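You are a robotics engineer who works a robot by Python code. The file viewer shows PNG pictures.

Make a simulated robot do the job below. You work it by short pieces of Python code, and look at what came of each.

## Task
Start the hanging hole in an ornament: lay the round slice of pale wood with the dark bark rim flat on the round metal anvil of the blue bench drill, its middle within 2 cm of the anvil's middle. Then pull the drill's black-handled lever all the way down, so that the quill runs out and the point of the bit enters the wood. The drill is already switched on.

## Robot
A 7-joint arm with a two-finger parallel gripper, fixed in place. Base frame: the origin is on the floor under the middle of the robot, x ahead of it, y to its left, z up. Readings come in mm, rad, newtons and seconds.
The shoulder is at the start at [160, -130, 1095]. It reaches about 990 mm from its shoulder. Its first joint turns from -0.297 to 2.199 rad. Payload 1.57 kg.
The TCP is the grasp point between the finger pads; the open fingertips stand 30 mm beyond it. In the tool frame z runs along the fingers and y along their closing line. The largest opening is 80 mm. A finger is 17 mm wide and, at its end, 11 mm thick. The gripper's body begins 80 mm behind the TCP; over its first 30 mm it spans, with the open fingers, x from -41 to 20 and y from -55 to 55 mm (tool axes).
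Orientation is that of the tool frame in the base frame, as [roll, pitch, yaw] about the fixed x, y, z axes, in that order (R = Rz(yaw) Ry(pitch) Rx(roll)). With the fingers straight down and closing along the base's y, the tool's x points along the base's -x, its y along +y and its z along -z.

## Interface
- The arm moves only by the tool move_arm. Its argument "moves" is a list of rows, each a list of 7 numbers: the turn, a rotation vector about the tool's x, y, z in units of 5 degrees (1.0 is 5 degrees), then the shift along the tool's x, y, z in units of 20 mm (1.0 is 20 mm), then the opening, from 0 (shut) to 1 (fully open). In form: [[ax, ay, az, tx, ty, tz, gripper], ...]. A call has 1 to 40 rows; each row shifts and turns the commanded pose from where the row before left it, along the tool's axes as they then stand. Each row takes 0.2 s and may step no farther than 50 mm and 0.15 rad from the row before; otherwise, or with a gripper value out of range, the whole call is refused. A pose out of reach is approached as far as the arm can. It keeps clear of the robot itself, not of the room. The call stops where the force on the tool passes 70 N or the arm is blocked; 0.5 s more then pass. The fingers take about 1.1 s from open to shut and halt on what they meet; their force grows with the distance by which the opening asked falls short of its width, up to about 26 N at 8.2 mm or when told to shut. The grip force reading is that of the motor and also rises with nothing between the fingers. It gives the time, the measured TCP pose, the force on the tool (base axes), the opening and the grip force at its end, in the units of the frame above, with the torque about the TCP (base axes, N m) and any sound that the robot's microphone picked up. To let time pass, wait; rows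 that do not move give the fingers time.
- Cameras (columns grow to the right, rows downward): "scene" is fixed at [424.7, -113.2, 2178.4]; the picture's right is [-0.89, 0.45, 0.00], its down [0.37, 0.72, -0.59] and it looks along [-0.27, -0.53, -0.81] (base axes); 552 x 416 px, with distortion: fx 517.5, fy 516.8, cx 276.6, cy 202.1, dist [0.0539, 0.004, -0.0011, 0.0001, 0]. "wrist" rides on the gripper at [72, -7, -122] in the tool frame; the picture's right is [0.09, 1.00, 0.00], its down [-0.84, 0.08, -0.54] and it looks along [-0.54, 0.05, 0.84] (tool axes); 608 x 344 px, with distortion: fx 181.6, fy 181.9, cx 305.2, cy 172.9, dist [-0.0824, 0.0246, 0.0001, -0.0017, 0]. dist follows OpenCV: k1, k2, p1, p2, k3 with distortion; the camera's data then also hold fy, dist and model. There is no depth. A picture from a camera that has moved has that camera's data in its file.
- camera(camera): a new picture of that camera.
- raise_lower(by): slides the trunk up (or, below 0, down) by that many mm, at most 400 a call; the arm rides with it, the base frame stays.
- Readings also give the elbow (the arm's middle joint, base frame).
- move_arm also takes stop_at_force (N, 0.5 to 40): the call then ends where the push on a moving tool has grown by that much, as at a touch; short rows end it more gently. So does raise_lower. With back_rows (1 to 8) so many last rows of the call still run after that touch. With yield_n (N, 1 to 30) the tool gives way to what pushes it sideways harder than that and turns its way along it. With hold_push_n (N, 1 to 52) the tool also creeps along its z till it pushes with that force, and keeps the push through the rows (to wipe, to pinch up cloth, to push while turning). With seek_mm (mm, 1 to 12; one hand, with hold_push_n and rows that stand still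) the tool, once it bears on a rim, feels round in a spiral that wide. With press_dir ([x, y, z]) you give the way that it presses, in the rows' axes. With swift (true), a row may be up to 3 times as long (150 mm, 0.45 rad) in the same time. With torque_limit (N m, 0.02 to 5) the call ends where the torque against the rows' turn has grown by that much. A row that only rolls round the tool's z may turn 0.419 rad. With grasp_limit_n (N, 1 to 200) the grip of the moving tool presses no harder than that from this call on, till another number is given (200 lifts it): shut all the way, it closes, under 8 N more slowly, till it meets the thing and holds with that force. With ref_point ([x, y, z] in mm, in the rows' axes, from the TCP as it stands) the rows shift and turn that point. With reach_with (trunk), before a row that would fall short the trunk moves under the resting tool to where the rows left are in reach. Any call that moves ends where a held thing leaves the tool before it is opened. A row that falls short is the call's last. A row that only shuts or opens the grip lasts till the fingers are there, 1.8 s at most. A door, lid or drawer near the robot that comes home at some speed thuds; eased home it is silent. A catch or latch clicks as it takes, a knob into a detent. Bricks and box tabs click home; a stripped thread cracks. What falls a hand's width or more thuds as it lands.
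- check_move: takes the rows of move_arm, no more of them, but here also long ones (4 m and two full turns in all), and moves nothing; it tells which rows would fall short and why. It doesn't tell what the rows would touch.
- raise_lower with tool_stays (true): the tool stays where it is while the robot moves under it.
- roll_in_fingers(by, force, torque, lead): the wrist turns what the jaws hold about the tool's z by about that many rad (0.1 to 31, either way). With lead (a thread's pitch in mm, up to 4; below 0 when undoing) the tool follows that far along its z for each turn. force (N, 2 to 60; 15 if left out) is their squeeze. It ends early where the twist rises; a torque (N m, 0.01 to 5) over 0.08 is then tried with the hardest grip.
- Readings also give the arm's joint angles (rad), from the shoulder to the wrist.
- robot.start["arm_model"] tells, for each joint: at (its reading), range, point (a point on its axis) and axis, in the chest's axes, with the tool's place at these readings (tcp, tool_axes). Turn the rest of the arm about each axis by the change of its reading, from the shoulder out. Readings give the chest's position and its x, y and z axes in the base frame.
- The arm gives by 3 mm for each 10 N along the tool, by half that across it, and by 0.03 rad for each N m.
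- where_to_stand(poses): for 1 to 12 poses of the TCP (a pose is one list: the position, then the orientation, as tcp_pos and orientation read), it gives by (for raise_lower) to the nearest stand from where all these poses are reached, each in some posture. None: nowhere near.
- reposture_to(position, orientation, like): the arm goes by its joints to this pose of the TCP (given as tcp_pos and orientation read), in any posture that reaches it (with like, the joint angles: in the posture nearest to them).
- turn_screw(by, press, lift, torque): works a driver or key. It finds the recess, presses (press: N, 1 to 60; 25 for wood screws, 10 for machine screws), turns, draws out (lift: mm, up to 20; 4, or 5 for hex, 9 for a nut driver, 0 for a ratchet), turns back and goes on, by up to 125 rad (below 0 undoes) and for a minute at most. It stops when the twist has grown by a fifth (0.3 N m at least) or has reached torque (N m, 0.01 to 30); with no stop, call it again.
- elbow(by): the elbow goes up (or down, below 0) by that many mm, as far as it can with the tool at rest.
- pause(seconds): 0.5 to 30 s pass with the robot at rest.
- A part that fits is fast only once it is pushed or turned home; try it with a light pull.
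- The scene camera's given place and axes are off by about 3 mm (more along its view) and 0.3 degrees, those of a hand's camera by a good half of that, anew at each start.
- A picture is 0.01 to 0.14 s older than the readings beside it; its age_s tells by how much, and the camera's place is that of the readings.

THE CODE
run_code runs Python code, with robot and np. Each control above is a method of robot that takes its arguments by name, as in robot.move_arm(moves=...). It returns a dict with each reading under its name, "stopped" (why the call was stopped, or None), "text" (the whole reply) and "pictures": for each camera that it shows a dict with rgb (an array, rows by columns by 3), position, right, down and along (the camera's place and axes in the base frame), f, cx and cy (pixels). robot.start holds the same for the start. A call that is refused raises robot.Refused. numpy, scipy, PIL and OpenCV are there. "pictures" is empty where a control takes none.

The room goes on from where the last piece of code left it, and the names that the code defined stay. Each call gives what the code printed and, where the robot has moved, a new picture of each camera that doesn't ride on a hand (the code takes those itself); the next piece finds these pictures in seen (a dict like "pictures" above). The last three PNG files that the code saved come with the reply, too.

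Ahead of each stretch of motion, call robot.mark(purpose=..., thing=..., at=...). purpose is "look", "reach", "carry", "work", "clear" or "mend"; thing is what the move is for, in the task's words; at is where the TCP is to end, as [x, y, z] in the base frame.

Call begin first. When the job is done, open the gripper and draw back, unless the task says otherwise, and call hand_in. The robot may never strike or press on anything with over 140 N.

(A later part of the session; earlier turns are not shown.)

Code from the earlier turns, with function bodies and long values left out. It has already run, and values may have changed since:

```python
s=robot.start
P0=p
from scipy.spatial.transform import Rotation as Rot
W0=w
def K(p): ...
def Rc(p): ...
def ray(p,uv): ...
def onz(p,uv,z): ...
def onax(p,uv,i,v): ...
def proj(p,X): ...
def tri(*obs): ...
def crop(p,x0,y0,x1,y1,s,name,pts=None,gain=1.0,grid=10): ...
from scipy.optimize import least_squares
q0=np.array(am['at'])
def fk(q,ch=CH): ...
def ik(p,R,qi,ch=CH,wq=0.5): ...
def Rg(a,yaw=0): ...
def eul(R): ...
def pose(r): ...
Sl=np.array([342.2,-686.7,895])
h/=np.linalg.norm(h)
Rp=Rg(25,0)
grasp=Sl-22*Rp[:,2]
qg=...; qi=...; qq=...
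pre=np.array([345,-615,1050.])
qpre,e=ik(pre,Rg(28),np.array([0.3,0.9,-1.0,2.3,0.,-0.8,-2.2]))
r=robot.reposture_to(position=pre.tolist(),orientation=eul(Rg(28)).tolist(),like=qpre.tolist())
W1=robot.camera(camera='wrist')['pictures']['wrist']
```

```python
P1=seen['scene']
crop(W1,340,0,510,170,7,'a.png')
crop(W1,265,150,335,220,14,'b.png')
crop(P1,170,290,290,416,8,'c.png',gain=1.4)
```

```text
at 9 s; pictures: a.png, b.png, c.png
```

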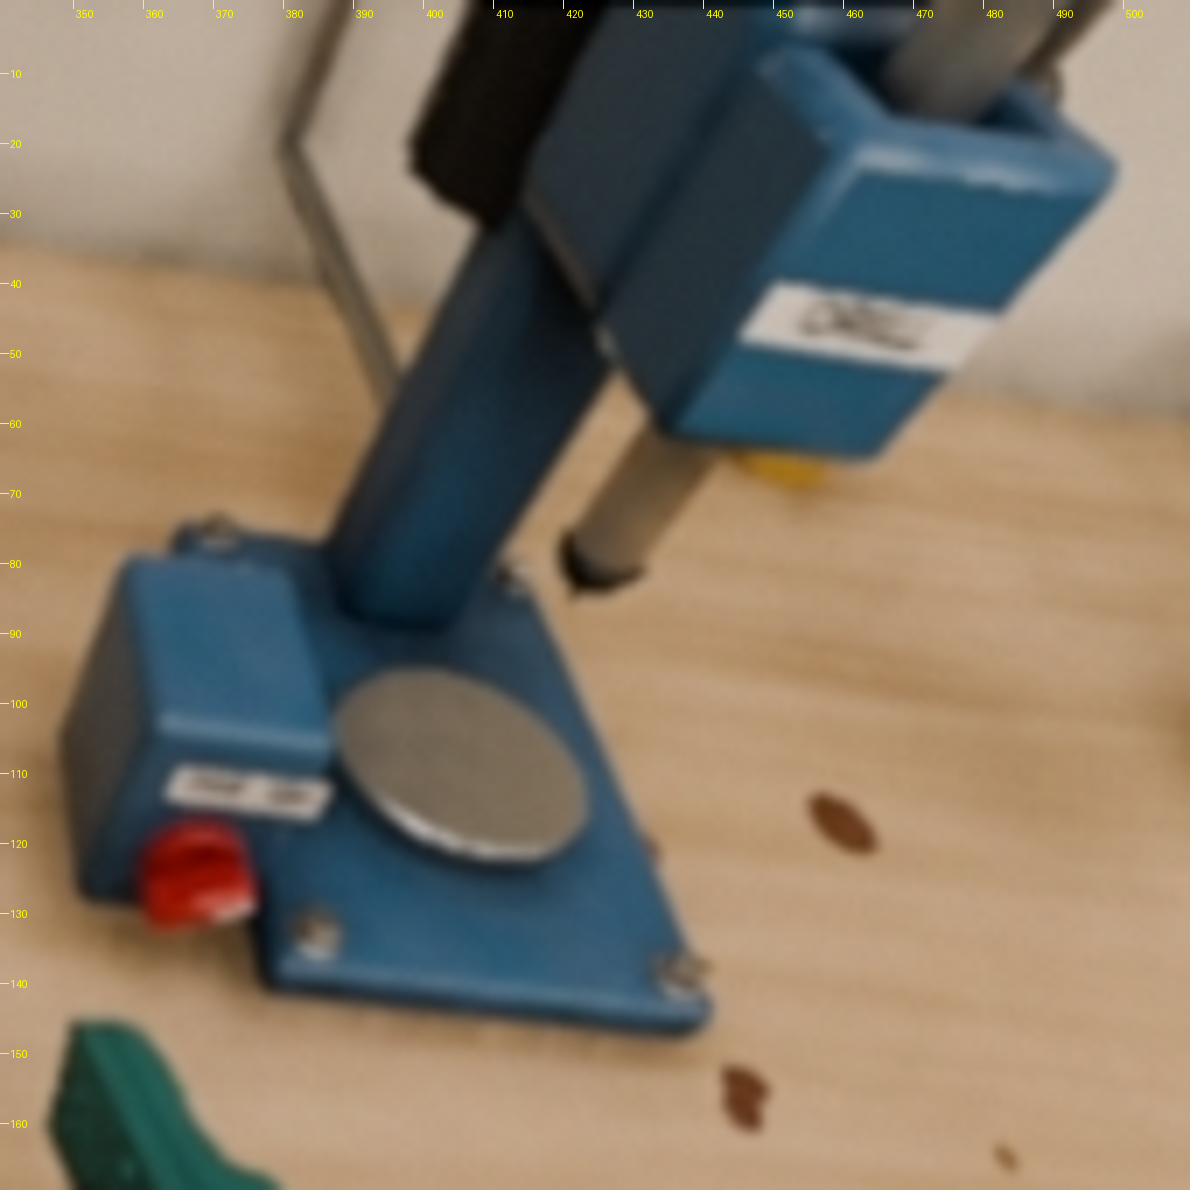

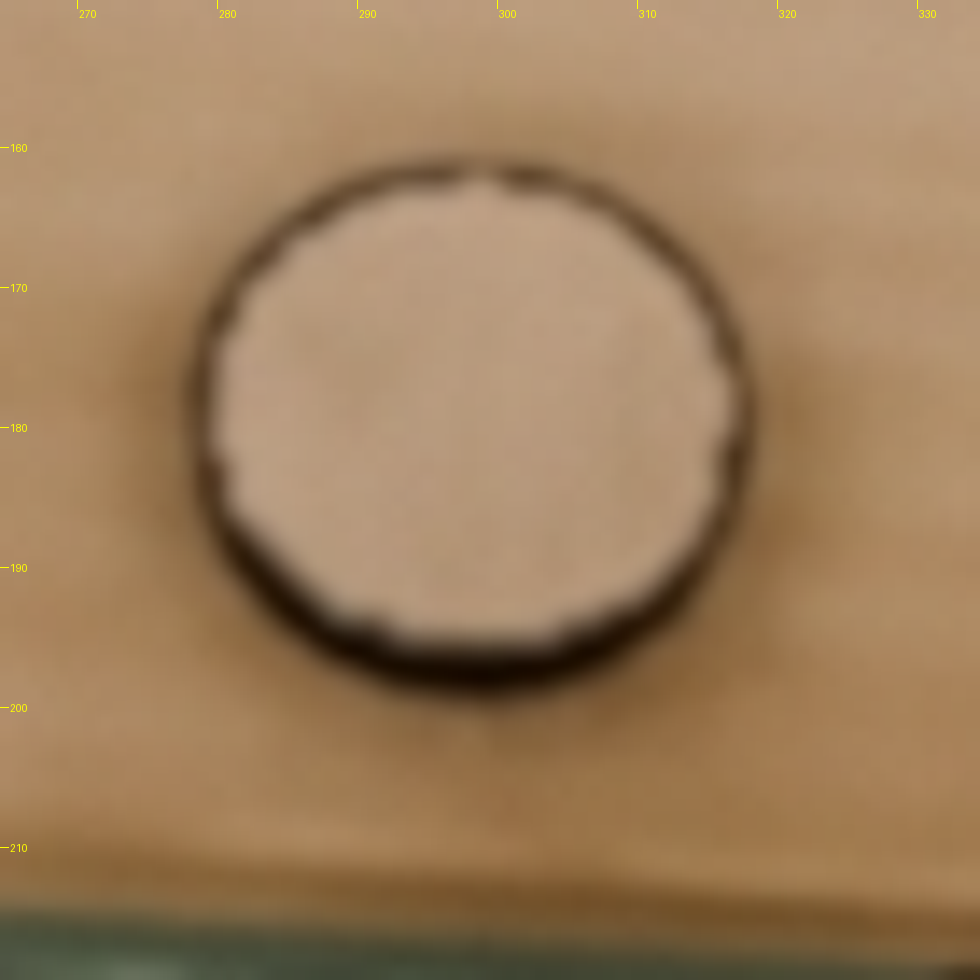

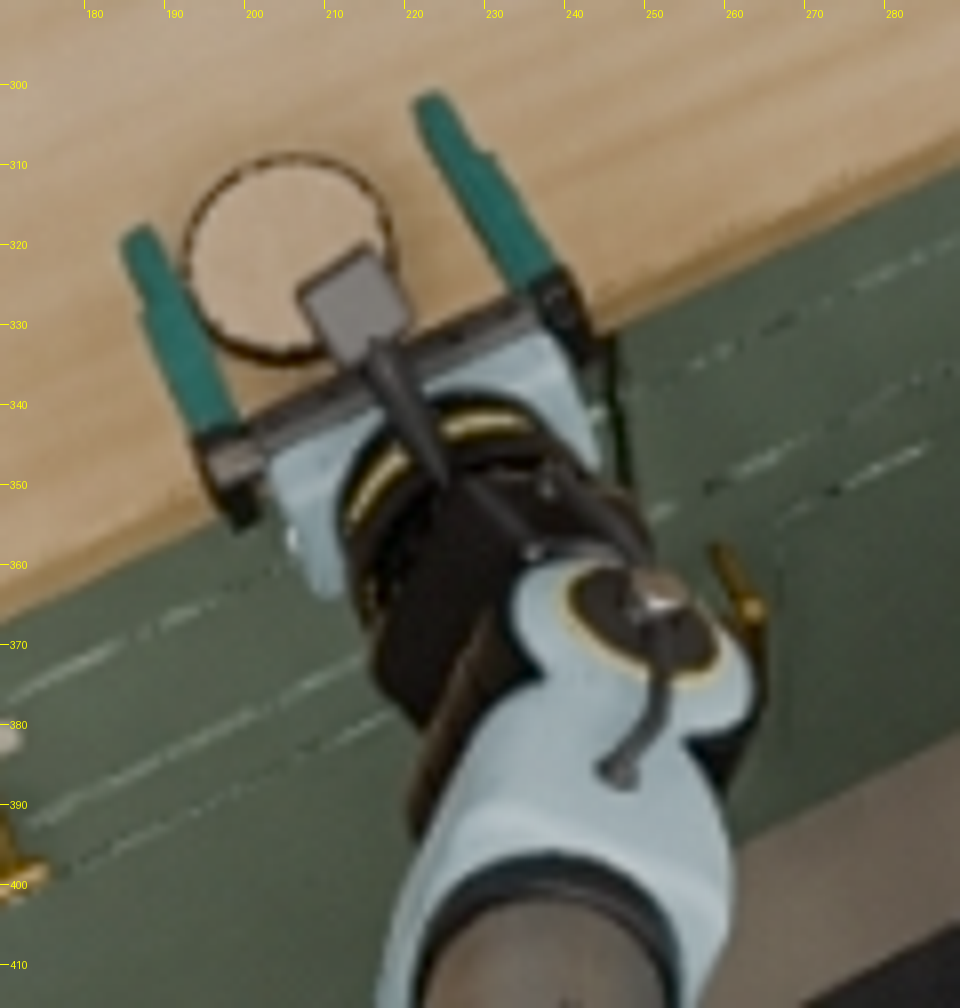

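```python
def blob(p,uv,rad=6):
    x,y=int(round(uv[0])),int(round(uv[1]));a=p['rgb'][y-rad:y+rad+1,x-rad:x+rad+1].astype(float).mean(2)
    bg=np.median(np.r_[a[0],a[-1],a[:,0],a[:,-1]]);wt=np.clip(bg-a-0.25*(bg-a.min()),0,None)
    Y,X=np.mgrid[-rad:rad+1,-rad:rad+1];return (x+(wt*X).sum()/wt.sum(),y+(wt*Y).sum()/wt.sum())
st=[((304.5,203.4),(460,117),8),((298,249.3),(446,156.3),7),((185,254.5),(314.3,100),7),((203.6,272.3),(325.3,124.5),4),((168.7,281.3),(281.7,114.3),3),((327.3,240.8),(483,164.8),4),((344.8,264.8),(505,204),4)]
for a,b,rad in st: print('stain',tri((P0,blob(P0,a,rad)),(W1,blob(W1,b,rad))))
for n,a,b in [('scr',(246.5,258.3),(384.7,133)),('scr',(284.5,241.5),(437,138.7)),('scr',(218.3,206.7),(370.5,75.5)),('anvil',(254.3,228.3),(405,108)),('slice',(205.6,321.3),(298.1,179)),('label',(257.5,206.3),(464,46))]:
    print(n,tri((P0,a),(W1,b)))
print(tri((P0,(130,308.8)),(W0,(66.7,59.3)),(W1,(221,117))),tri((P0,(83.8,329)),(W0,(91.3,100)),(W1,(160.5,112.3))))
for uv in [(421.3,85),(425,79)]: print('bit',onax(W1,uv,1,-880))
for uv in [(435,62.5),(464,65.5),(460,20),(499,24)]: print('head',onax(W1,uv,1,-850))
for z in (890,895):
  for uv in [(278,178),(318.3,179.5),(299,161),(298,197)]: print('sl',onz(W1,uv,z))
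crop(W1,130,50,260,140,8,'a.png')
```

```text
stain (array([ -79.68, -918.39,  873.86]), [1.0, 1.0])
stain (array([  15.49, -781.1 ,  872.85]), [0.1, 0.1])
stain (array([ 318.91, -911.7 ,  875.63]), [3.0, 3.0])
stain (array([ 292.26, -837.46,  870.02]), [2.3, 2.3])
stain (array([ 391.15, -848.6 ,  879.75]), [3.2, 3.2])
stain (array([ -75.58, -766.75,  873.98]), [0.3, 0.3])
stain (array([ -78.44, -673.18,  874.84]), [1.1, 1.1])
scr (array([ 165.95, -813.54,  888.84]), [0.3, 0.3])
scr (array([  44.58, -810.58,  894.54]), [0.4, 0.4])
scr (array([  169.62, -1012.72,   896.39]), [2.2, 2.2])
anvil (array([ 105.78, -888.71,  901.69]), [1.1, 1.1])
slice (array([ 344.31, -688.97,  884.77]), [3.5, 3.5])
label (array([ 106.77, -853.03, 1057.68]), [0.5, 0.5])
(array([ 506.96, -802.88,  903.78]), [2.8, 1.4, 3.4]) (array([ 627.28, -800.74,  906.25]), [3.5, 1.3, 3.4])
bit [ 112.18 -880.    969.92]
bit [ 113.03 -880.    983.31]
head [ 136.41 -850.   1029.78]
head [  84.95 -850.   1032.27]
head [ 142.59 -850.   1087.4 ]
head [  86.32 -850.   1088.16]
sl [ 381.77 -682.61  890.  ]
sl [ 311.84 -686.13  890.  ]
sl [ 347.96 -720.89  890.  ]
sl [ 345.1  -650.72  890.  ]
sl [ 381.24 -680.07  895.  ]
sl [ 312.56 -683.53  895.  ]
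sl [ 348.03 -717.67  895.  ]
sl [ 345.23 -648.75  895.  ]
at 9 s; pictures: a.png
```

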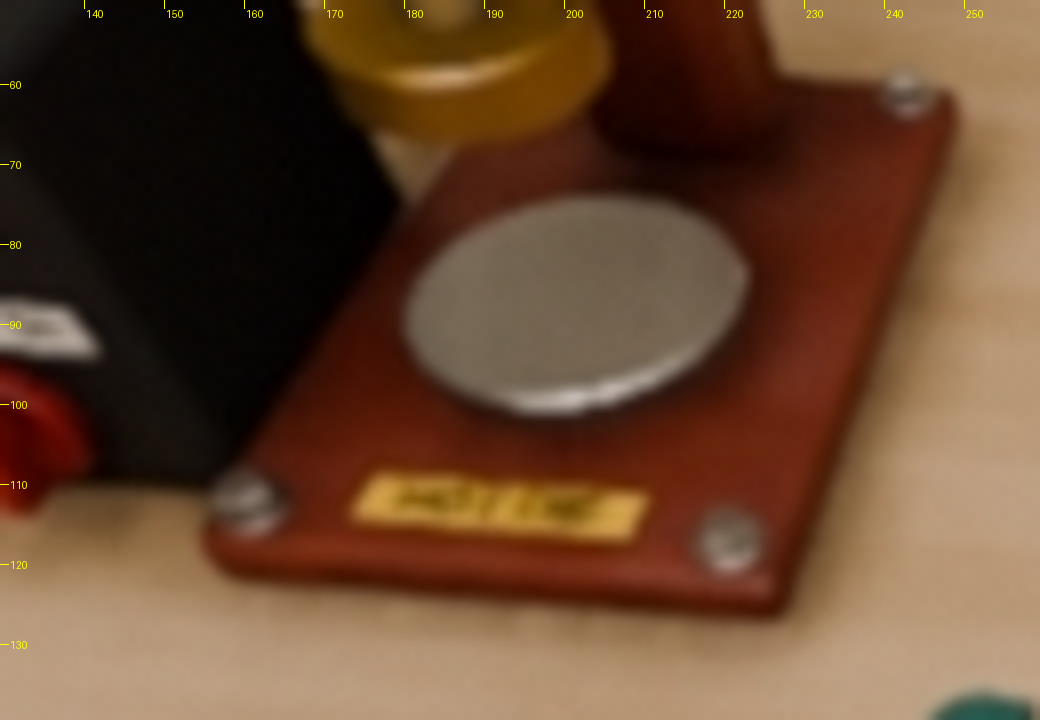

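```python
T={'W0':pose(s),'W1':pose(r)};PIC={'W0':W0,'W1':W1,'S':P0}
obs={}
for i,(a,b,rad) in enumerate(st): obs['st%d'%i]=[('S',blob(P0,a,rad)),('W1',blob(W1,b,rad))]
obs['sc1']=[('S',(246.5,258.3)),('W1',(384.7,133))]
obs['sc2']=[('S',(284.5,241.5)),('W1',(437,138.7))]
obs['sc3']=[('S',(218.3,206.7)),('W1',(370.5,75.5))]
obs['sc4']=[('S',(130,308.8)),('W0',(66.7,59.3)),('W1',(220.6,117))]
obs['sc5']=[('S',(83.8,329)),('W0',(91.3,100)),('W1',(160.5,112.2))]
obs['sc6']=[('S',(108.8,249.8)),('W1',(243,61))]
obs['hot']=[('S',(106.5,317)),('W0',(78,80.7)),('W1',(192,112.7))]
obs['an2']=[('S',(98.5,293.7)),('W0',(48.3,77)),('W1',(201.6,86.5))]
obs['anvil']=[('S',(254.3,228.3)),('W1',(404.8,107.8))]
obs['slice']=[('S',(205.6,321.3)),('W1',(298.1,178.3))]
obs['label']=[('S',(257.5,206.3)),('W1',(464,46))]
known=[('S','W1',(186.6,319.3),[6,-45.5,28]),('S','W1',(223.2,302.6),[6,45.5,28]),('W1','W1',(259,137.5),[8.5,-40,30]),('W1','W1',(350,145.6),[8.5,40,30])]
def adj(p,dp,dr):
    q=dict(p);q['position']=np.array(p['position'])+dp;R=Rot.from_rotvec(dr).as_matrix()
    for k in('right','down','along'): q[k]=R@np.array(p[k])
    return q
def BA():
    names=list(obs);wn=list(T)
    X0=np.array([tri(*[(PIC[c],uv) for c,uv in obs[n]])[0] for n in names])
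    nb=12+6*len(wn)
    def cams(x):
        C={'S':adj(P0,x[0:3],x[3:6]/1000)}
        for i,n in enumerate(wn):
            R=T[n][1];o=12+6*i;C[n]=adj(PIC[n],R@x[6:9]+x[o:o+3],(R@x[9:12]+x[o+3:o+6])/1000)
        return C
    sig=np.r_[[3]*3,[4]*3,[1.7]*3,[2.5]*3,([0.5]*3+[1.0]*3)*len(wn)]
    def f(x):
        C=cams(x);X=x[nb+2:].reshape(-1,3);res=[x[:nb]/sig]
        for n,Xi in zip(names,X):
            for c,uv in obs[n]: res.append((proj(C[c],Xi)[0]-uv)/0.5)
            if n.startswith('st'): res.append([(Xi[2]-x[nb])/0.3])
            if n.startswith('sc'): res.append([(Xi[2]-x[nb+1])/0.7])
        for c,t,uv,l in known: res.append((proj(C[c],T[t][0]+T[t][1]@np.array(l,float))[0]-uv)/1.0)
        return np.concatenate(res)
    o=least_squares(f,np.r_[np.zeros(nb),880,895,X0.ravel()],loss='soft_l1')
    cov=np.linalg.inv(o.jac.T@o.jac);sd=np.sqrt(np.diag(cov))
    print('cost',o.cost,'par',o.x[:nb],'table',o.x[nb:nb+2],sd[nb:nb+2],'known',o.fun[-2*len(known):])
    return cams(o.x),dict(zip(names,o.x[nb+2:].reshape(-1,3))),o.x
C,X,xx=BA()
for n in X: print(n,X[n],[np.round(proj(C[c],X[n])[0]-uv,1) for c,uv in obs[n]])
```

```text
cost 7.135568406883989 par [ 0.09  0.8  -0.98  1.14  0.04  4.69  0.67  0.82  2.32 -1.28 -2.87 -2.31
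  0.11 -0.02  0.03 -0.13 -0.31  0.42 -0.08 -0.23  0.07  0.    0.05 -0.34] table [879.17 899.21] [3.03 2.83] known [ 0.49  0.12  0.02  0.27  0.62 -0.51 -0.91 -0.66]
st0 [ -73.23 -913.54  879.17] [array([-0.2, -0.1]), array([0.1, 0.1])]
st1 [  21.22 -777.08  879.17] [array([-0.1, -0.1]), array([0. , 0.1])]
st2 [ 320.4  -906.81  879.18] [array([-0.1,  0. ]), array([0.1, 0.1])]
st3 [ 294.63 -829.39  879.17] [array([-0.1, -0. ]), array([0., 0.])]
st4 [ 391.9  -847.44  879.18] [array([-0.1, -0. ]), array([0.1, 0.1])]
st5 [ -69.77 -763.94  879.17] [array([-0.1, -0. ]), array([0., 0.])]
st6 [ -73.68 -671.85  879.17] [array([-0.,  0.]), array([ 0., -0.])]
sc1 [ 171.57 -805.22  899.16] [array([0. , 0.1]), array([ 0. , -0.1])]
sc2 [  49.15 -806.71  899.3 ] [array([ 0.3, -0. ]), array([-0.2, -0. ])]
sc3 [  172.71 -1007.67   899.27] [array([-0. , -0.1]), array([-0. ,  0.2])]
sc4 [ 509.64 -804.15  899.  ] [array([0.1, 0.2]), array([-0.4, -0. ]), array([-0.2,  0. ])]
sc5 [ 631.33 -803.88  899.22] [array([-0.1,  0.2]), array([-0.3,  0.1]), array([0.1, 0.1])]
sc6 [  509.96 -1006.99   899.27] [array([-0.2,  0.1]), array([0.2, 0.1])]
hot [ 570.43 -811.16  897.73] [array([ 0.2, -0.1]), array([0.1, 0.1]), array([-0. , -0.1])]
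an2 [ 568.87 -878.72  910.65] [array([ 0.5, -0.3]), array([0.4, 0.2]), array([-0. , -0.3])]
anvil [ 111.05 -882.83  907.71] [array([-0.2, -0.1]), array([0.1, 0.1])]
slice [ 345.58 -682.03  899.12] [array([-0.1,  0.1]), array([ 0.1, -0.1])]
label [ 110.64 -849.59 1059.27] [array([0.1, 0. ]), array([-0., -0.])]
at 9 s; pictures: none, as the robot has not moved
```

```python
from scipy.spatial.transform import Slerp
from scipy.interpolate import CubicSpline
def rows(r,poses):
    p,R=pose(r);out=[]
    for p2,R2,g in poses:
        out.append([*(np.degrees(Rot.from_matrix(R.T@R2).as_rotvec())/5),*(R.T@(np.array(p2)-p)/20),g]);p,R=np.array(p2,float),R2
    return [[float(v) for v in o] for o in out]
def ease(t): return t*t*(3-2*t)
def bez(P,t):
    P=[np.array(a,float) for a in P]
    while len(P)>1: P=[a*(1-t)+b*t for a,b in zip(P[:-1],P[1:])]
    return P[0]
def curve(r,ctrl,R2,n,g):
    p,R=pose(r);sl=Slerp([0,1],Rot.from_matrix([R,R2]))
    return [(bez([p]+ctrl,ease(t)),sl(ease(t)).as_matrix(),g) for t in np.linspace(0,1,n+1)[1:]]
Sl=onz(C['W1'],(298.1,178.3),890);print(Sl)
Rp=Rg(23)
# lower tip corner: 6 mm beyond the slice's middle, 1.5 mm over the bench
corner=np.array([-8.5,0,30])
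grasp=np.array([Sl[0],Sl[1]-6,879.5+1.5])-Rp@corner;print(grasp)
robot.mark(purpose='reach',thing='round slice of pale wood',at=grasp.tolist())
tgt=grasp+[0,12,32]
r=robot.move_arm(moves=rows(r,curve(r,[tgt],Rp,7,1.0)));print(tgt,eul(Rp),r['text'])
W2=robot.camera(camera='wrist')['pictures']['wrist'];T['W2']=pose(r);PIC['W2']=W2
crop(W2,0,0,608,344,2,'a.png',grid=50)
```

```text
[ 345.54 -686.6   890.  ]
[ 345.54 -668.3   900.55]
[ 345.54 -656.3   932.55] [ 3.14 -1.17 -1.57] t: 11.4
tcp_pos: [346.7, -655.7, 933.2]
orientation: [-3.121, -1.172, -1.59]
contact_force: [-0.2, -0.3, -0.8]
moment: [0.01, 0.0, -0.02]
grip_width: 80.1
grip_force: 0.1
joint angles: [0.176, 1.143, -1.037, 2.325, 0.145, -0.747, -2.129]
elbow: [522.9, -227.4, 1241.6]
joints allow a turn about the tool's z of: [6.283, -2.094]
trunk travel left (down, up): [-670.0, 120.0]
chest position: [160.2, -0.8, 1094.1]
chest axes: [[1.0, 0.0, -0.0005], [0.0, 1.0, 0.0002], [0.0005, -0.0002, 1.0]]
at 12 s; pictures: scene, a.png
```

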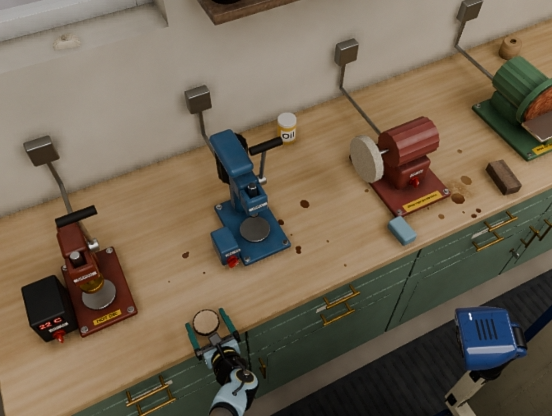

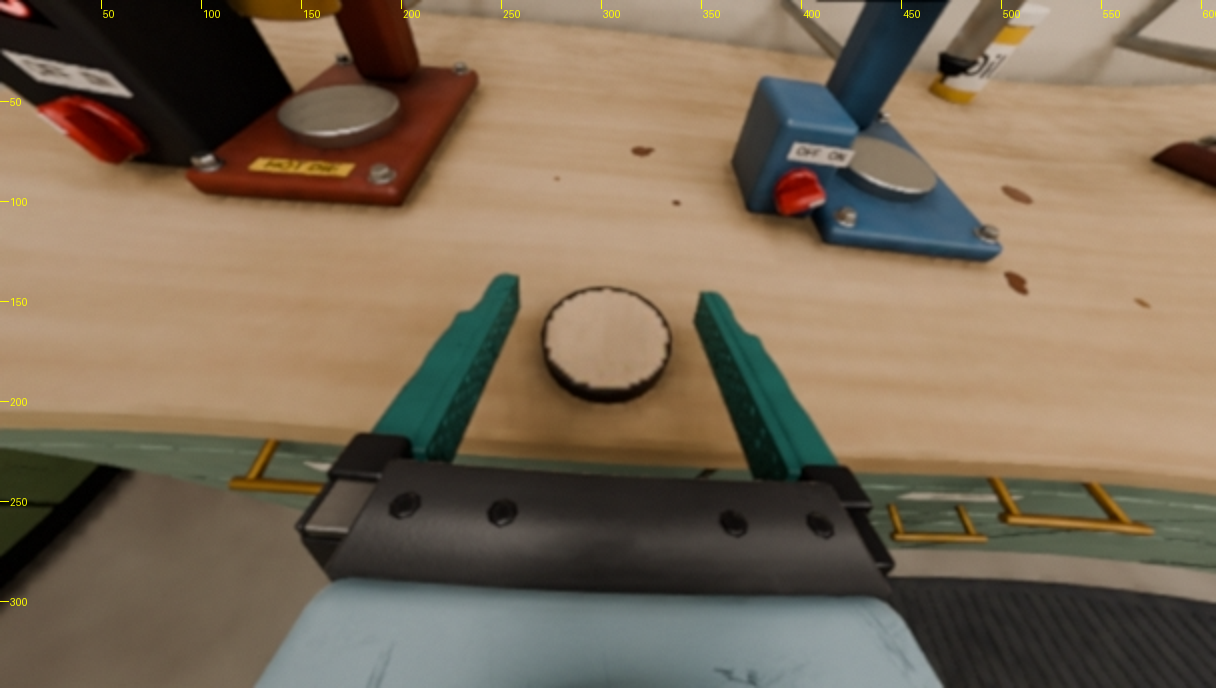

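```python
for n,uv,rad in [('st0',(508,97),10),('st1',(508,141),9),('st2',(321,75),8),('st3',(338,101),4),('st4',(278,89),3),('st5',(571,151),6)]:
    obs[n].append(('W2',blob(W2,uv,rad)))
obs['sc1'].append(('W2',(422.7,107.5)));obs['sc2'].append(('W2',(493.3,116.3)));obs['sc4'].append(('W2',(190.3,86)));obs['sc5'].append(('W2',(102.3,80)));obs['sc6'].append(('W2',(230.3,33.5)));obs['hot'].append(('W2',(150.5,83)))
C,X,xx=BA()
for n in X: print(n,X[n],[np.round(proj(C[c],X[n])[0]-uv,1) for c,uv in obs[n]])
from scipy.ndimage import map_coordinates
def rim(p,c,r0,r1):
    g=p['rgb'].astype(float).mean(2);inn=[];out=[]
    for a in np.radians(np.arange(0,360,6)):
        rr=np.arange(r0,r1,0.1);u=c[0]+rr*np.cos(a);v=c[1]+rr*np.sin(a);I=map_coordinates(g,[v,u],order=1)
        k=I.argmin();i=k;j=k
        while i>0 and I[i]<(I[0]+I[k])/2:i-=1
        while j<len(I)-1 and I[j]<(I[min(k+45,len(I)-1)]+I[k])/2:j+=1
        inn.append((u[i],v[i]));out.append((u[j],v[j]))
    return np.array(inn),np.array(out)
def circ(P):
    A=np.c_[2*P[:,:2],np.ones(len(P))];c=np.linalg.lstsq(A,(P[:,:2]**2).sum(1),rcond=None)[0];return np.r_[c[:2],np.sqrt(c[2]+c[0]**2+c[1]**2)]
i1,o1=rim(W1,(298,179),12,27);i2,o2=rim(W2,(303,170),18,40)
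for z in (884,888,892,896):
    print(z,[circ(np.array([onz(C[c],uv,z) for uv in e])) for c,e in [('W1',i1),('W2',i2),('W1',o1[30:]),('W2',o2[30:])]])
print([onz(C['W2'],o2[15],z) for z in (876,880)])
crop(W2,240,120,370,230,8,'a.png',pts=np.r_[i2,o2])
crop(W2,360,0,530,140,7,'b.png')
```

```text
cost 10.443139920801332 par [ 0.2   0.73 -1.25  0.96  0.28  4.36  0.42  0.44  1.5  -1.6  -1.74 -2.05
  0.12 -0.02  0.04 -0.13 -0.33  0.47 -0.43 -0.62  0.13 -0.24  0.39 -0.55
  0.33  0.21 -0.07  0.14 -0.36  0.13] table [879.7  900.61] [2.13 1.96] known [ 0.38  0.25 -0.08  0.39  0.65 -0.48 -1.13 -0.68]
st0 [ -73.66 -913.57  879.7 ] [array([-0.1, -0.1]), array([0. , 0.1]), array([0. , 0.1])]
st1 [  20.85 -776.8   879.7 ] [array([-0., -0.]), array([0.1, 0.1]), array([-0.1, -0. ])]
st2 [ 320.25 -906.58  879.68] [array([-0.2,  0.1]), array([0. , 0.2]), array([ 0.1, -0.2])]
st3 [ 294.3  -829.27  879.69] [array([-0.1,  0. ]), array([0.1, 0.1]), array([-0. , -0.1])]
st4 [ 391.35 -847.52  879.7 ] [array([-0.1, -0.1]), array([0.2, 0.1]), array([-0.1,  0. ])]
st5 [ -70.04 -763.94  879.69] [array([-0.1, -0.1]), array([-0., -0.]), array([0. , 0.1])]
st6 [ -73.84 -671.61  879.7 ] [array([0., 0.]), array([ 0., -0.])]
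sc1 [ 171.42 -804.78  900.76] [array([-0. ,  0.1]), array([ 0.3, -0.3]), array([-0.2,  0.3])]
sc2 [  49.51 -806.07  900.63] [array([0.2, 0. ]), array([-0.2, -0.1]), array([0., 0.])]
sc3 [  172.59 -1006.8    900.66] [array([-0. , -0.1]), array([-0. ,  0.1])]
sc4 [ 508.75 -804.12  900.34] [array([0.2, 0. ]), array([-0.7, -0.1]), array([ 0. , -0.2]), array([-0.4,  0.4])]
sc5 [ 630.48 -803.33  900.59] [array([-0. ,  0.2]), array([-0.4,  0.1]), array([0. , 0.1]), array([0. , 0.1])]
sc6 [  509.28 -1006.23   900.68] [array([-0.2,  0.1]), array([0.2, 0. ]), array([-0.,  0.])]
hot [ 570.14 -811.15  897.8 ] [array([ 0.1, -0. ]), array([0.4, 0.3]), array([0.1, 0.1]), array([ 0.1, -0.4])]
an2 [ 568.22 -878.19  911.75] [array([ 0.5, -0.3]), array([0.4, 0.2]), array([-0. , -0.4])]
anvil [ 110.83 -882.52  908.52] [array([-0.2, -0.1]), array([0.1, 0.1])]
slice [ 345.41 -681.71  900.06] [array([-0.1,  0.2]), array([ 0.1, -0.1])]
label [ 110.42 -849.21 1059.97] [array([0.1, 0. ]), array([-0. , -0.1])]
884 [array([ 344.75, -689.57,   32.38]), array([ 343.9 , -691.07,   33.26]), array([ 344.74, -690.55,   36.9 ]), array([ 343.98, -691.66,   36.72])]
888 [array([ 344.84, -687.51,   31.92]), array([ 344.07, -688.15,   32.44]), array([ 344.83, -688.48,   36.38]), array([ 344.15, -688.73,   35.81])]
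892 [array([ 344.93, -685.45,   31.47]), array([ 344.24, -685.24,   31.62]), array([ 344.92, -686.41,   35.86]), array([ 344.32, -685.8 ,   34.91])]
896 [array([ 345.03, -683.39,   31.02]), array([ 344.41, -682.32,   30.8 ]), array([ 345.02, -684.33,   35.35]), array([ 344.49, -682.87,   34.  ])]
[array([ 342.18, -653.35,  876.  ]), array([ 342.38, -651.45,  880.  ])]
at 12 s; pictures: a.png, b.png
```

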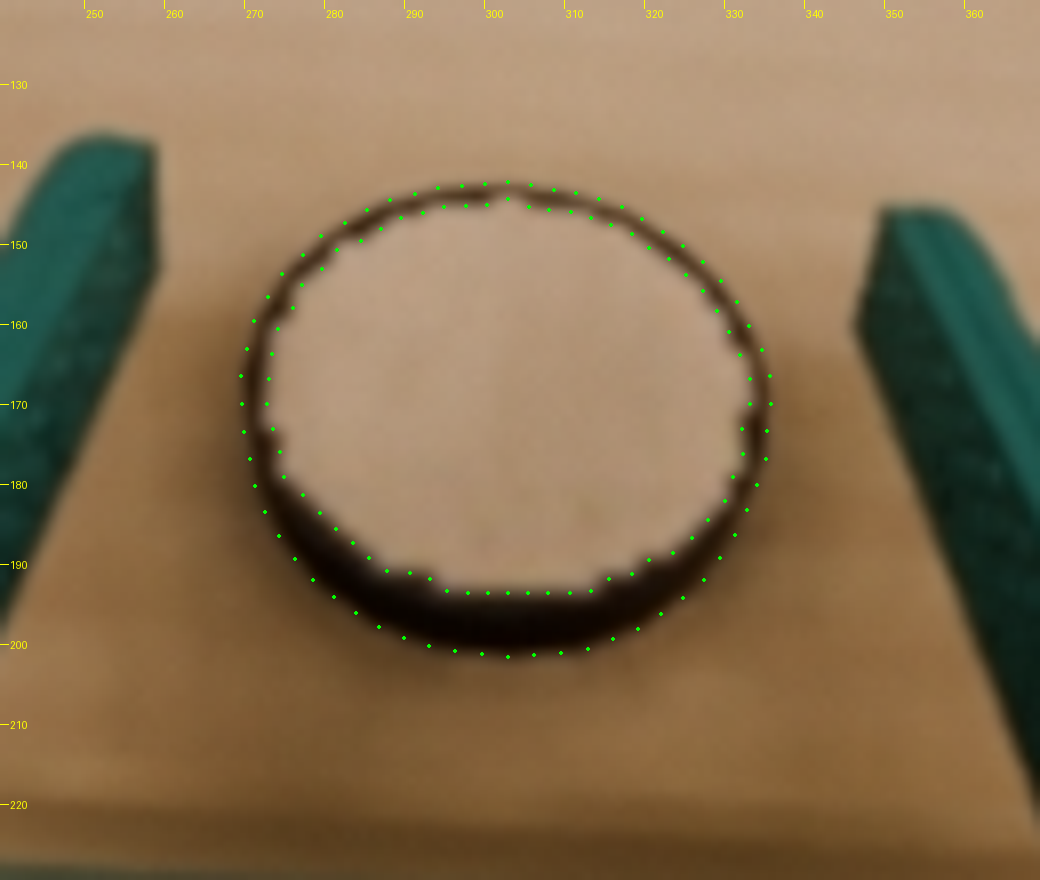

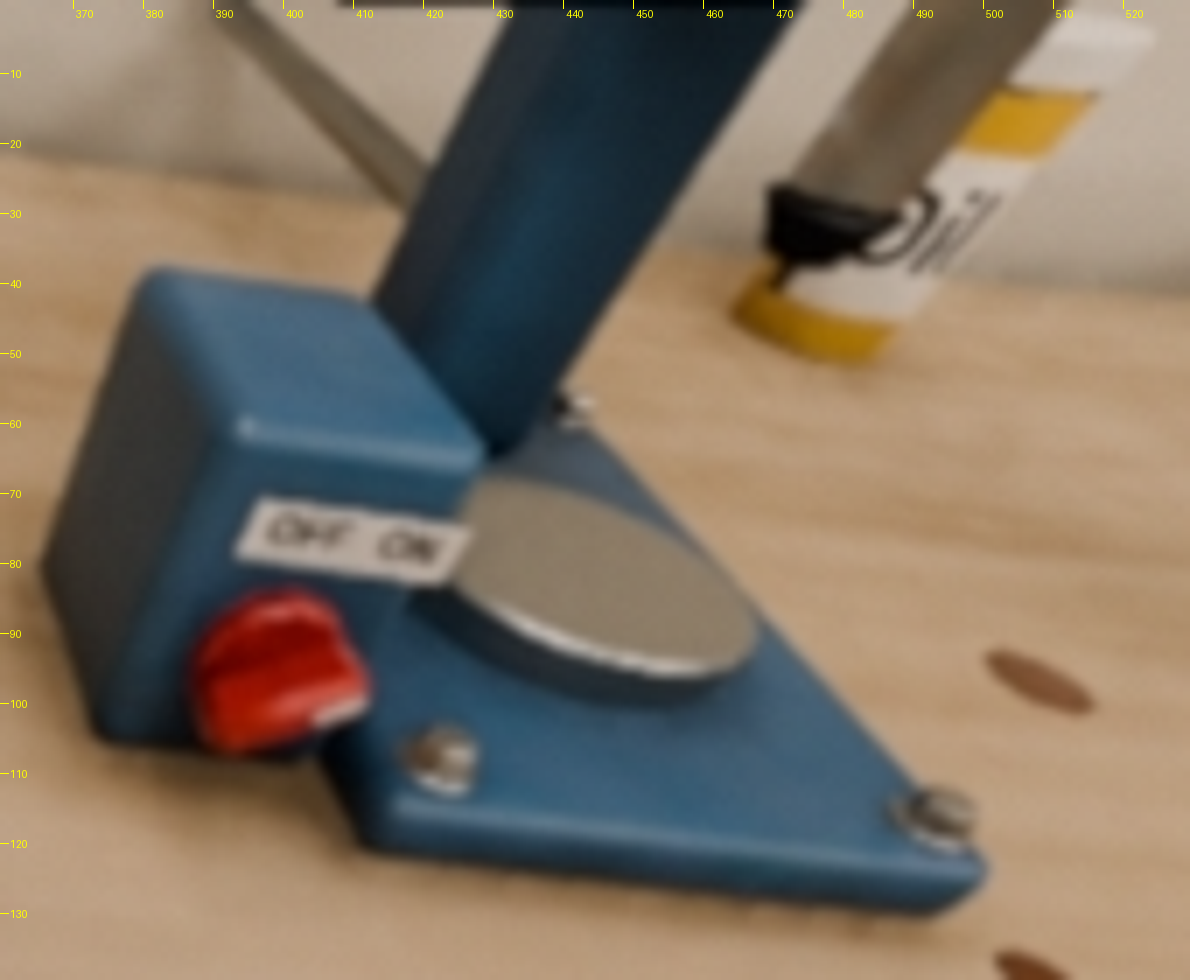

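```python
Sl=np.array([344.4,-685.5,891.5])
print('bit',onax(C['W2'],(470,41.5),1,-880), 'anvil',[onz(C['W2'],uv,911) for uv in [(468,89),(430,68),(455,96.5),(424,82)]])
grasp=np.array([Sl[0],Sl[1]-7,881.5])-Rp@corner
robot.mark(purpose='reach',thing='round slice of pale wood',at=grasp.tolist())
r=robot.move_arm(moves=rows(r,curve(r,[grasp+[0,0,14],grasp],Rp,5,1.0)),stop_at_force=5);print(grasp,r['text'])
if not r['stopped']:
    r=robot.move_arm(moves=[[0,0,0,0,0,0,0]],grasp_limit_n=20);print(r['text'])
W3=robot.camera(camera='wrist')['pictures']['wrist'];T3=pose(r)
crop(W3,0,0,608,344,2,'a.png',grid=50)
```

```text
bit [ 111.38 -880.    969.3 ] anvil [array([  72.95, -860.95,  911.  ]), array([ 118.21, -921.57,  911.  ]), array([ 112.31, -830.9 ,  911.  ]), array([ 152.77, -863.7 ,  911.  ])]
[ 344.4  -668.21  901.05] t: 13.5
tcp_pos: [343.4, -669.7, 902.2]
orientation: [3.141, -1.169, -1.57]
contact_force: [-0.9, 0.5, -0.8]
moment: [0.0, 0.01, 0.02]
grip_width: 80.1
grip_force: 0.1
joint angles: [0.222, 1.229, -0.997, 2.271, 0.176, -0.766, -2.105]
elbow: [528.4, -248.0, 1207.3]
joints allow a turn about the tool's z of: [6.283, -2.094]
trunk travel left (down, up): [-670.0, 120.0]
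chest position: [160.5, 0.8, 1094.7]
chest axes: [[1.0, 0.0, -0.0005], [0.0, 1.0, 0.0002], [0.0005, -0.0002, 1.0]]
t: 14.4
tcp_pos: [343.9, -669.9, 902.4]
orientation: [3.141, -1.171, -1.57]
contact_force: [0.5, -0.8, 1.8]
mean force: [0.5, -0.31, 0.74]
moment: [-0.02, 0.02, 0.0]
grip_width: 67.6
grip_force: 17.7
joint angles: [0.222, 1.23, -0.997, 2.271, 0.176, -0.766, -2.105]
elbow: [528.4, -248.0, 1207.3]
joints allow a turn about the tool's z of: [6.283, -2.094]
trunk travel left (down, up): [-670.0, 120.0]
chest position: [160.5, 0.9, 1094.8]
chest axes: [[1.0, 0.0, -0.0005], [0.0, 1.0, 0.0002], [0.0005, -0.0002, 1.0]]
at 15 s; pictures: scene, a.png
```

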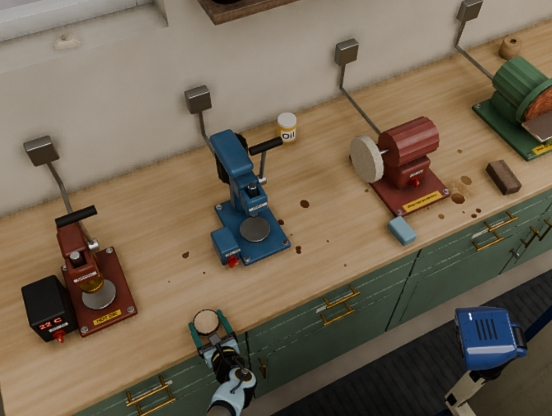

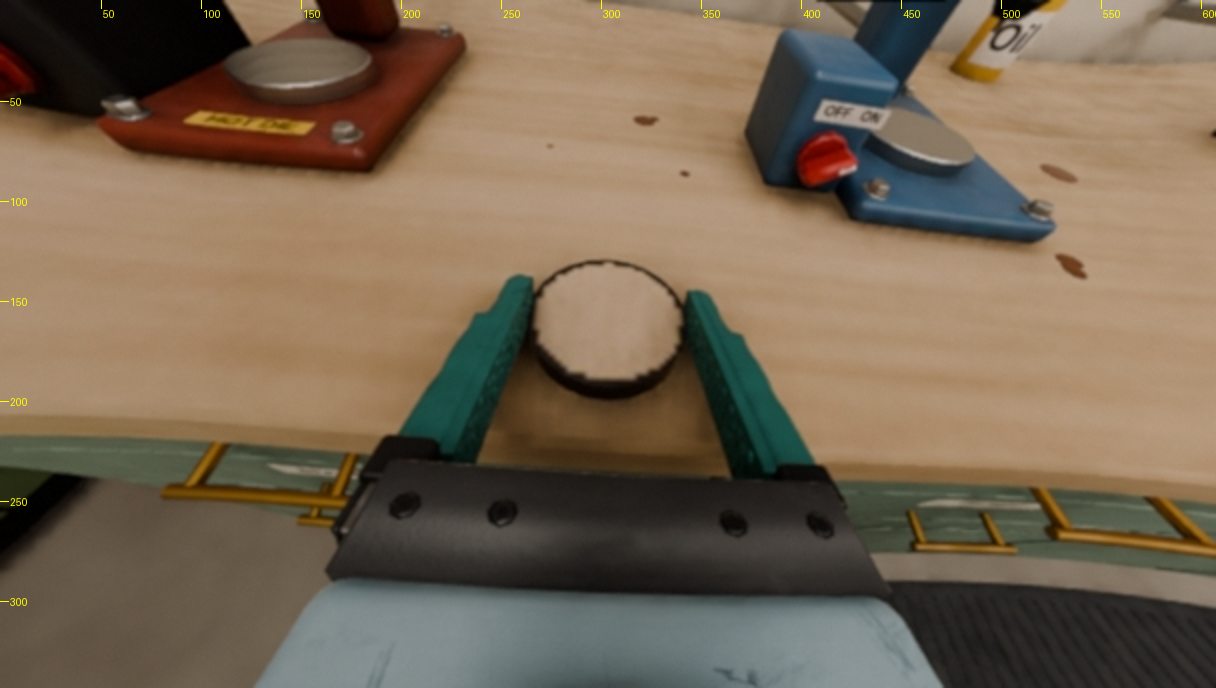

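```python
place=np.array([110.3,-864,933.4])
robot.mark(purpose='carry',thing='round slice of pale wood',at=place.tolist())
ps=curve(r,[[344,-670,975],[200,-670,958],[110.3,-680,955],[110.3,-780,955]],Rp,16,0.0)
mv=rows(r,ps);print(max(np.linalg.norm(m[3:6])*20 for m in mv))
c=robot.check_move(moves=mv);print(c['text'])
```

```text
33.381395637319955
every row is in reach
at 15 s; pictures: scene
```

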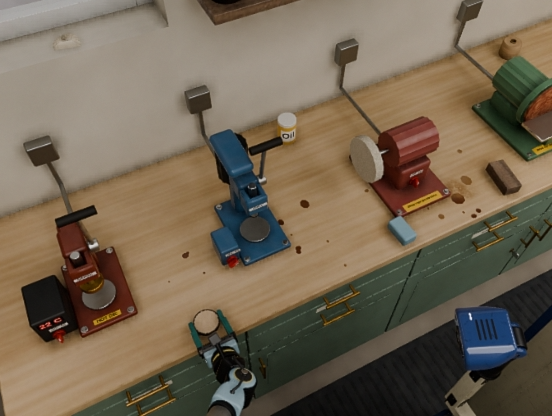

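```python
r=robot.move_arm(moves=mv);print(r['text'])
W4=robot.camera(camera='wrist')['pictures']['wrist'];T4=pose(r)
crop(W4,0,0,608,344,2,'a.png',grid=50)
```

```text
t: 20.1
tcp_pos: [109.5, -778.1, 953.8]
orientation: [3.14, -1.167, -1.569]
contact_force: [-0.4, 0.1, -0.5]
moment: [0.04, 0.0, -0.03]
grip_width: 67.5
grip_force: 17.6
joint angles: [0.859, 1.168, -1.1, 2.098, -0.337, -1.084, -2.051]
elbow: [380.0, -437.0, 1236.6]
joints allow a turn about the tool's z of: [6.283, -1.745]
trunk travel left (down, up): [-670.0, 120.0]
chest position: [160.2, 0.5, 1095.2]
chest axes: [[1.0, 0.0, -0.0003], [0.0, 1.0, 0.0006], [0.0003, -0.0006, 1.0]]
at 20 s; pictures: scene, a.png
```

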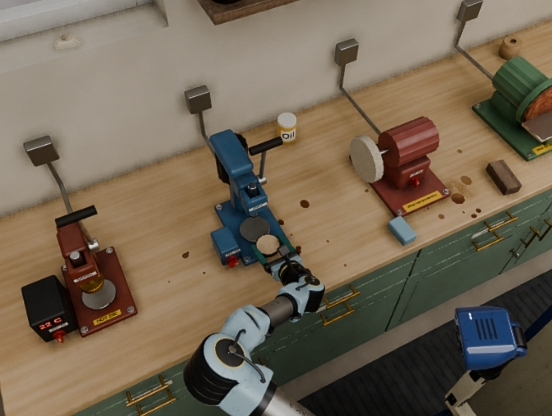

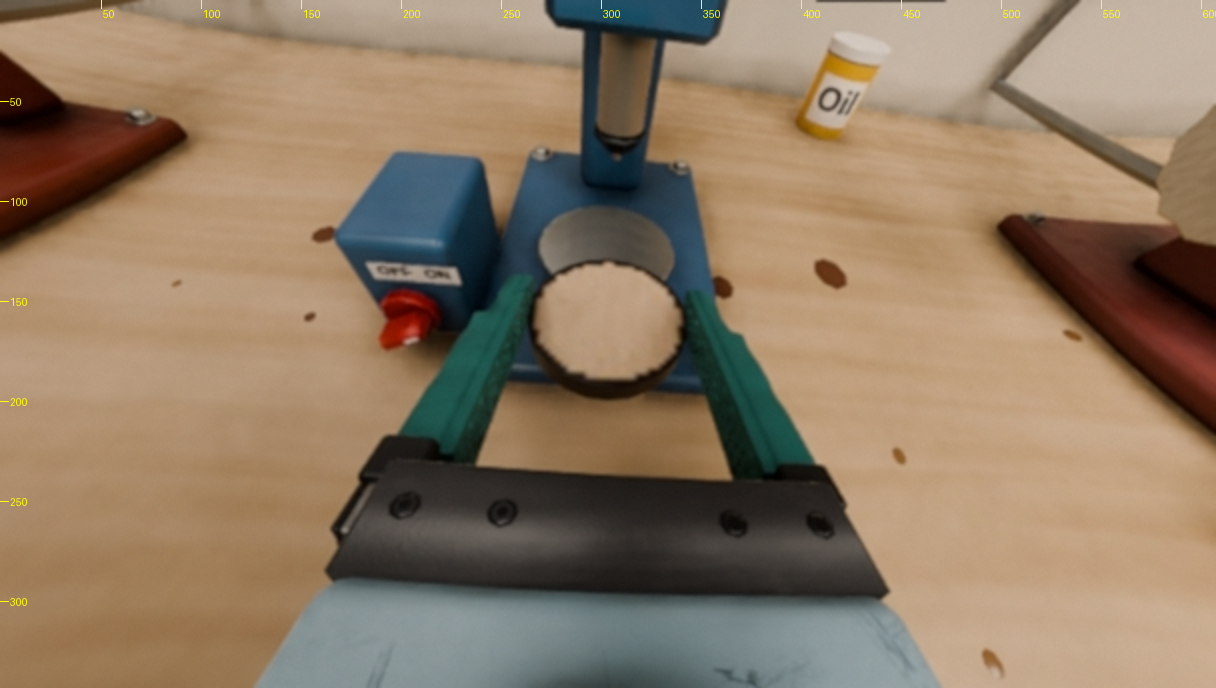

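```python
def wc(p,Tp): return adj(p,Tp[1]@xx[6:9],Tp[1]@xx[9:12]/1000)
C4=wc(W4,T4);C3=wc(W3,T3)
print('bit',tri((C4,(308.3,79.5)),(C['W2'],(470,41.5)),(C['W1'],(421.3,85))))
def ring(c,rad,n=40): return np.array([[c[0]+rad*np.cos(a),c[1]+rad*np.sin(a),c[2]] for a in np.linspace(0,2*np.pi,n,endpoint=False)])
for z in (908,911,914):
    print(z,circ(np.array([onz(C4,uv,z) for uv in [(269,123),(277,110),(303,103),(325,111),(337,129)]])),circ(np.array([onz(C['W2'],uv,z) for uv in [(468,89),(430,67.5),(455,95.5),(424,82),(450,73.5)]])),onz(C['S'],(254.3,228.3),z))
An=np.array([110.5,-878,912.5])
crop(W4,240,50,370,160,8,'a.png',pts=proj(C4,ring(An,44)))
crop(W2,400,50,490,120,10,'b.png',pts=proj(C['W2'],ring(An,44)))
```

```text
bit (array([ 108.51, -883.5 ,  967.83]), [1.4, 0.6, 0.9])
908 [ 108.81 -880.34   43.92] [ 107.25 -885.84   45.02] [ 110.36 -882.3   908.  ]
911 [ 108.92 -876.87   43.09] [ 112.54 -879.04   44.04] [ 111.11 -880.48  911.  ]
914 [ 109.03 -873.39   42.26] [ 117.83 -872.24   43.06] [ 111.85 -878.66  914.  ]
at 20 s; pictures: a.png, b.png
```

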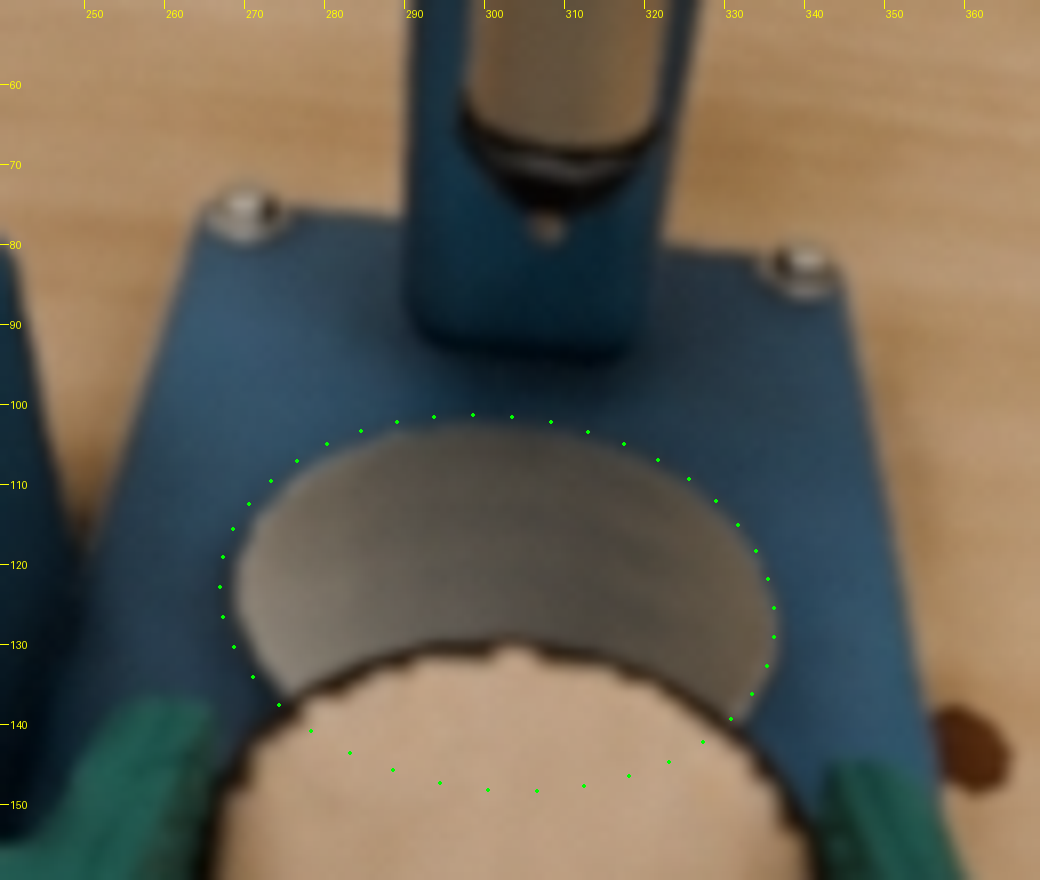

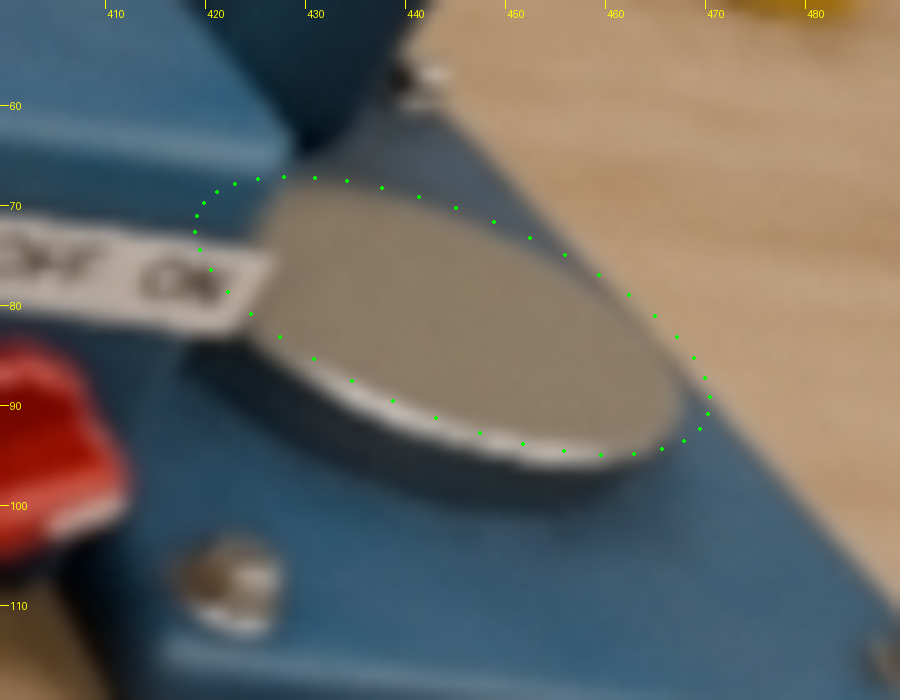

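```python
place=np.array([109.3,-864.5,932])
robot.mark(purpose='carry',thing='round slice of pale wood',at=place.tolist())
r=robot.move_arm(moves=rows(r,curve(r,[place+[0,20,22],place+[0,0,20],place+[0,0,7]],Rp,8,0.0)));print(r['text'])
p_,_=pose(r)
r=robot.move_arm(moves=rows(r,[(np.array([place[0],place[1],z]),Rp,0.0) for z in np.arange(p_[2]-1.5,927,-1.5)]),stop_at_force=2.5);print(r['text'])
W5=robot.camera(camera='wrist')['pictures']['wrist'];T5=pose(r)
crop(W5,0,0,608,344,2,'a.png',grid=50)
```

```text
t: 22.2
tcp_pos: [108.9, -865.5, 939.3]
orientation: [3.138, -1.167, -1.57]
contact_force: [-0.1, 0.5, -0.4]
moment: [0.04, 0.01, -0.01]
grip_width: 67.5
grip_force: 17.4
joint angles: [0.956, 1.244, -1.065, 1.799, -0.356, -0.916, -1.967]
elbow: [359.4, -465.4, 1206.3]
joints allow a turn about the tool's z of: [6.283, -1.745]
trunk travel left (down, up): [-670.0, 120.0]
chest position: [160.2, 0.4, 1095.2]
chest axes: [[1.0, 0.0, -0.0003], [0.0, 1.0, 0.0006], [0.0003, -0.0006, 1.0]]
t: 24.3
tcp_pos: [109.9, -864.1, 931.3]
orientation: [3.138, -1.167, -1.57]
contact_force: [-0.2, -0.1, -0.2]
moment: [0.0, 0.0, -0.01]
grip_width: 67.5
grip_force: 17.5
joint angles: [0.958, 1.26, -1.054, 1.799, -0.335, -0.922, -1.981]
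elbow: [355.9, -469.3, 1198.5]
joints allow a turn about the tool's z of: [6.283, -1.745]
trunk travel left (down, up): [-671.0, 119.0]
chest position: [160.9, -0.9, 1096.2]
chest axes: [[1.0, 0.0, -0.0003], [0.0, 1.0, 0.0006], [0.0003, -0.0006, 1.0]]
stopped in row 8: the force on the tool changed by as much as was asked; the commanded pose now lies on the row's line, as far along as the tool got
at 24 s; pictures: scene, a.png
```

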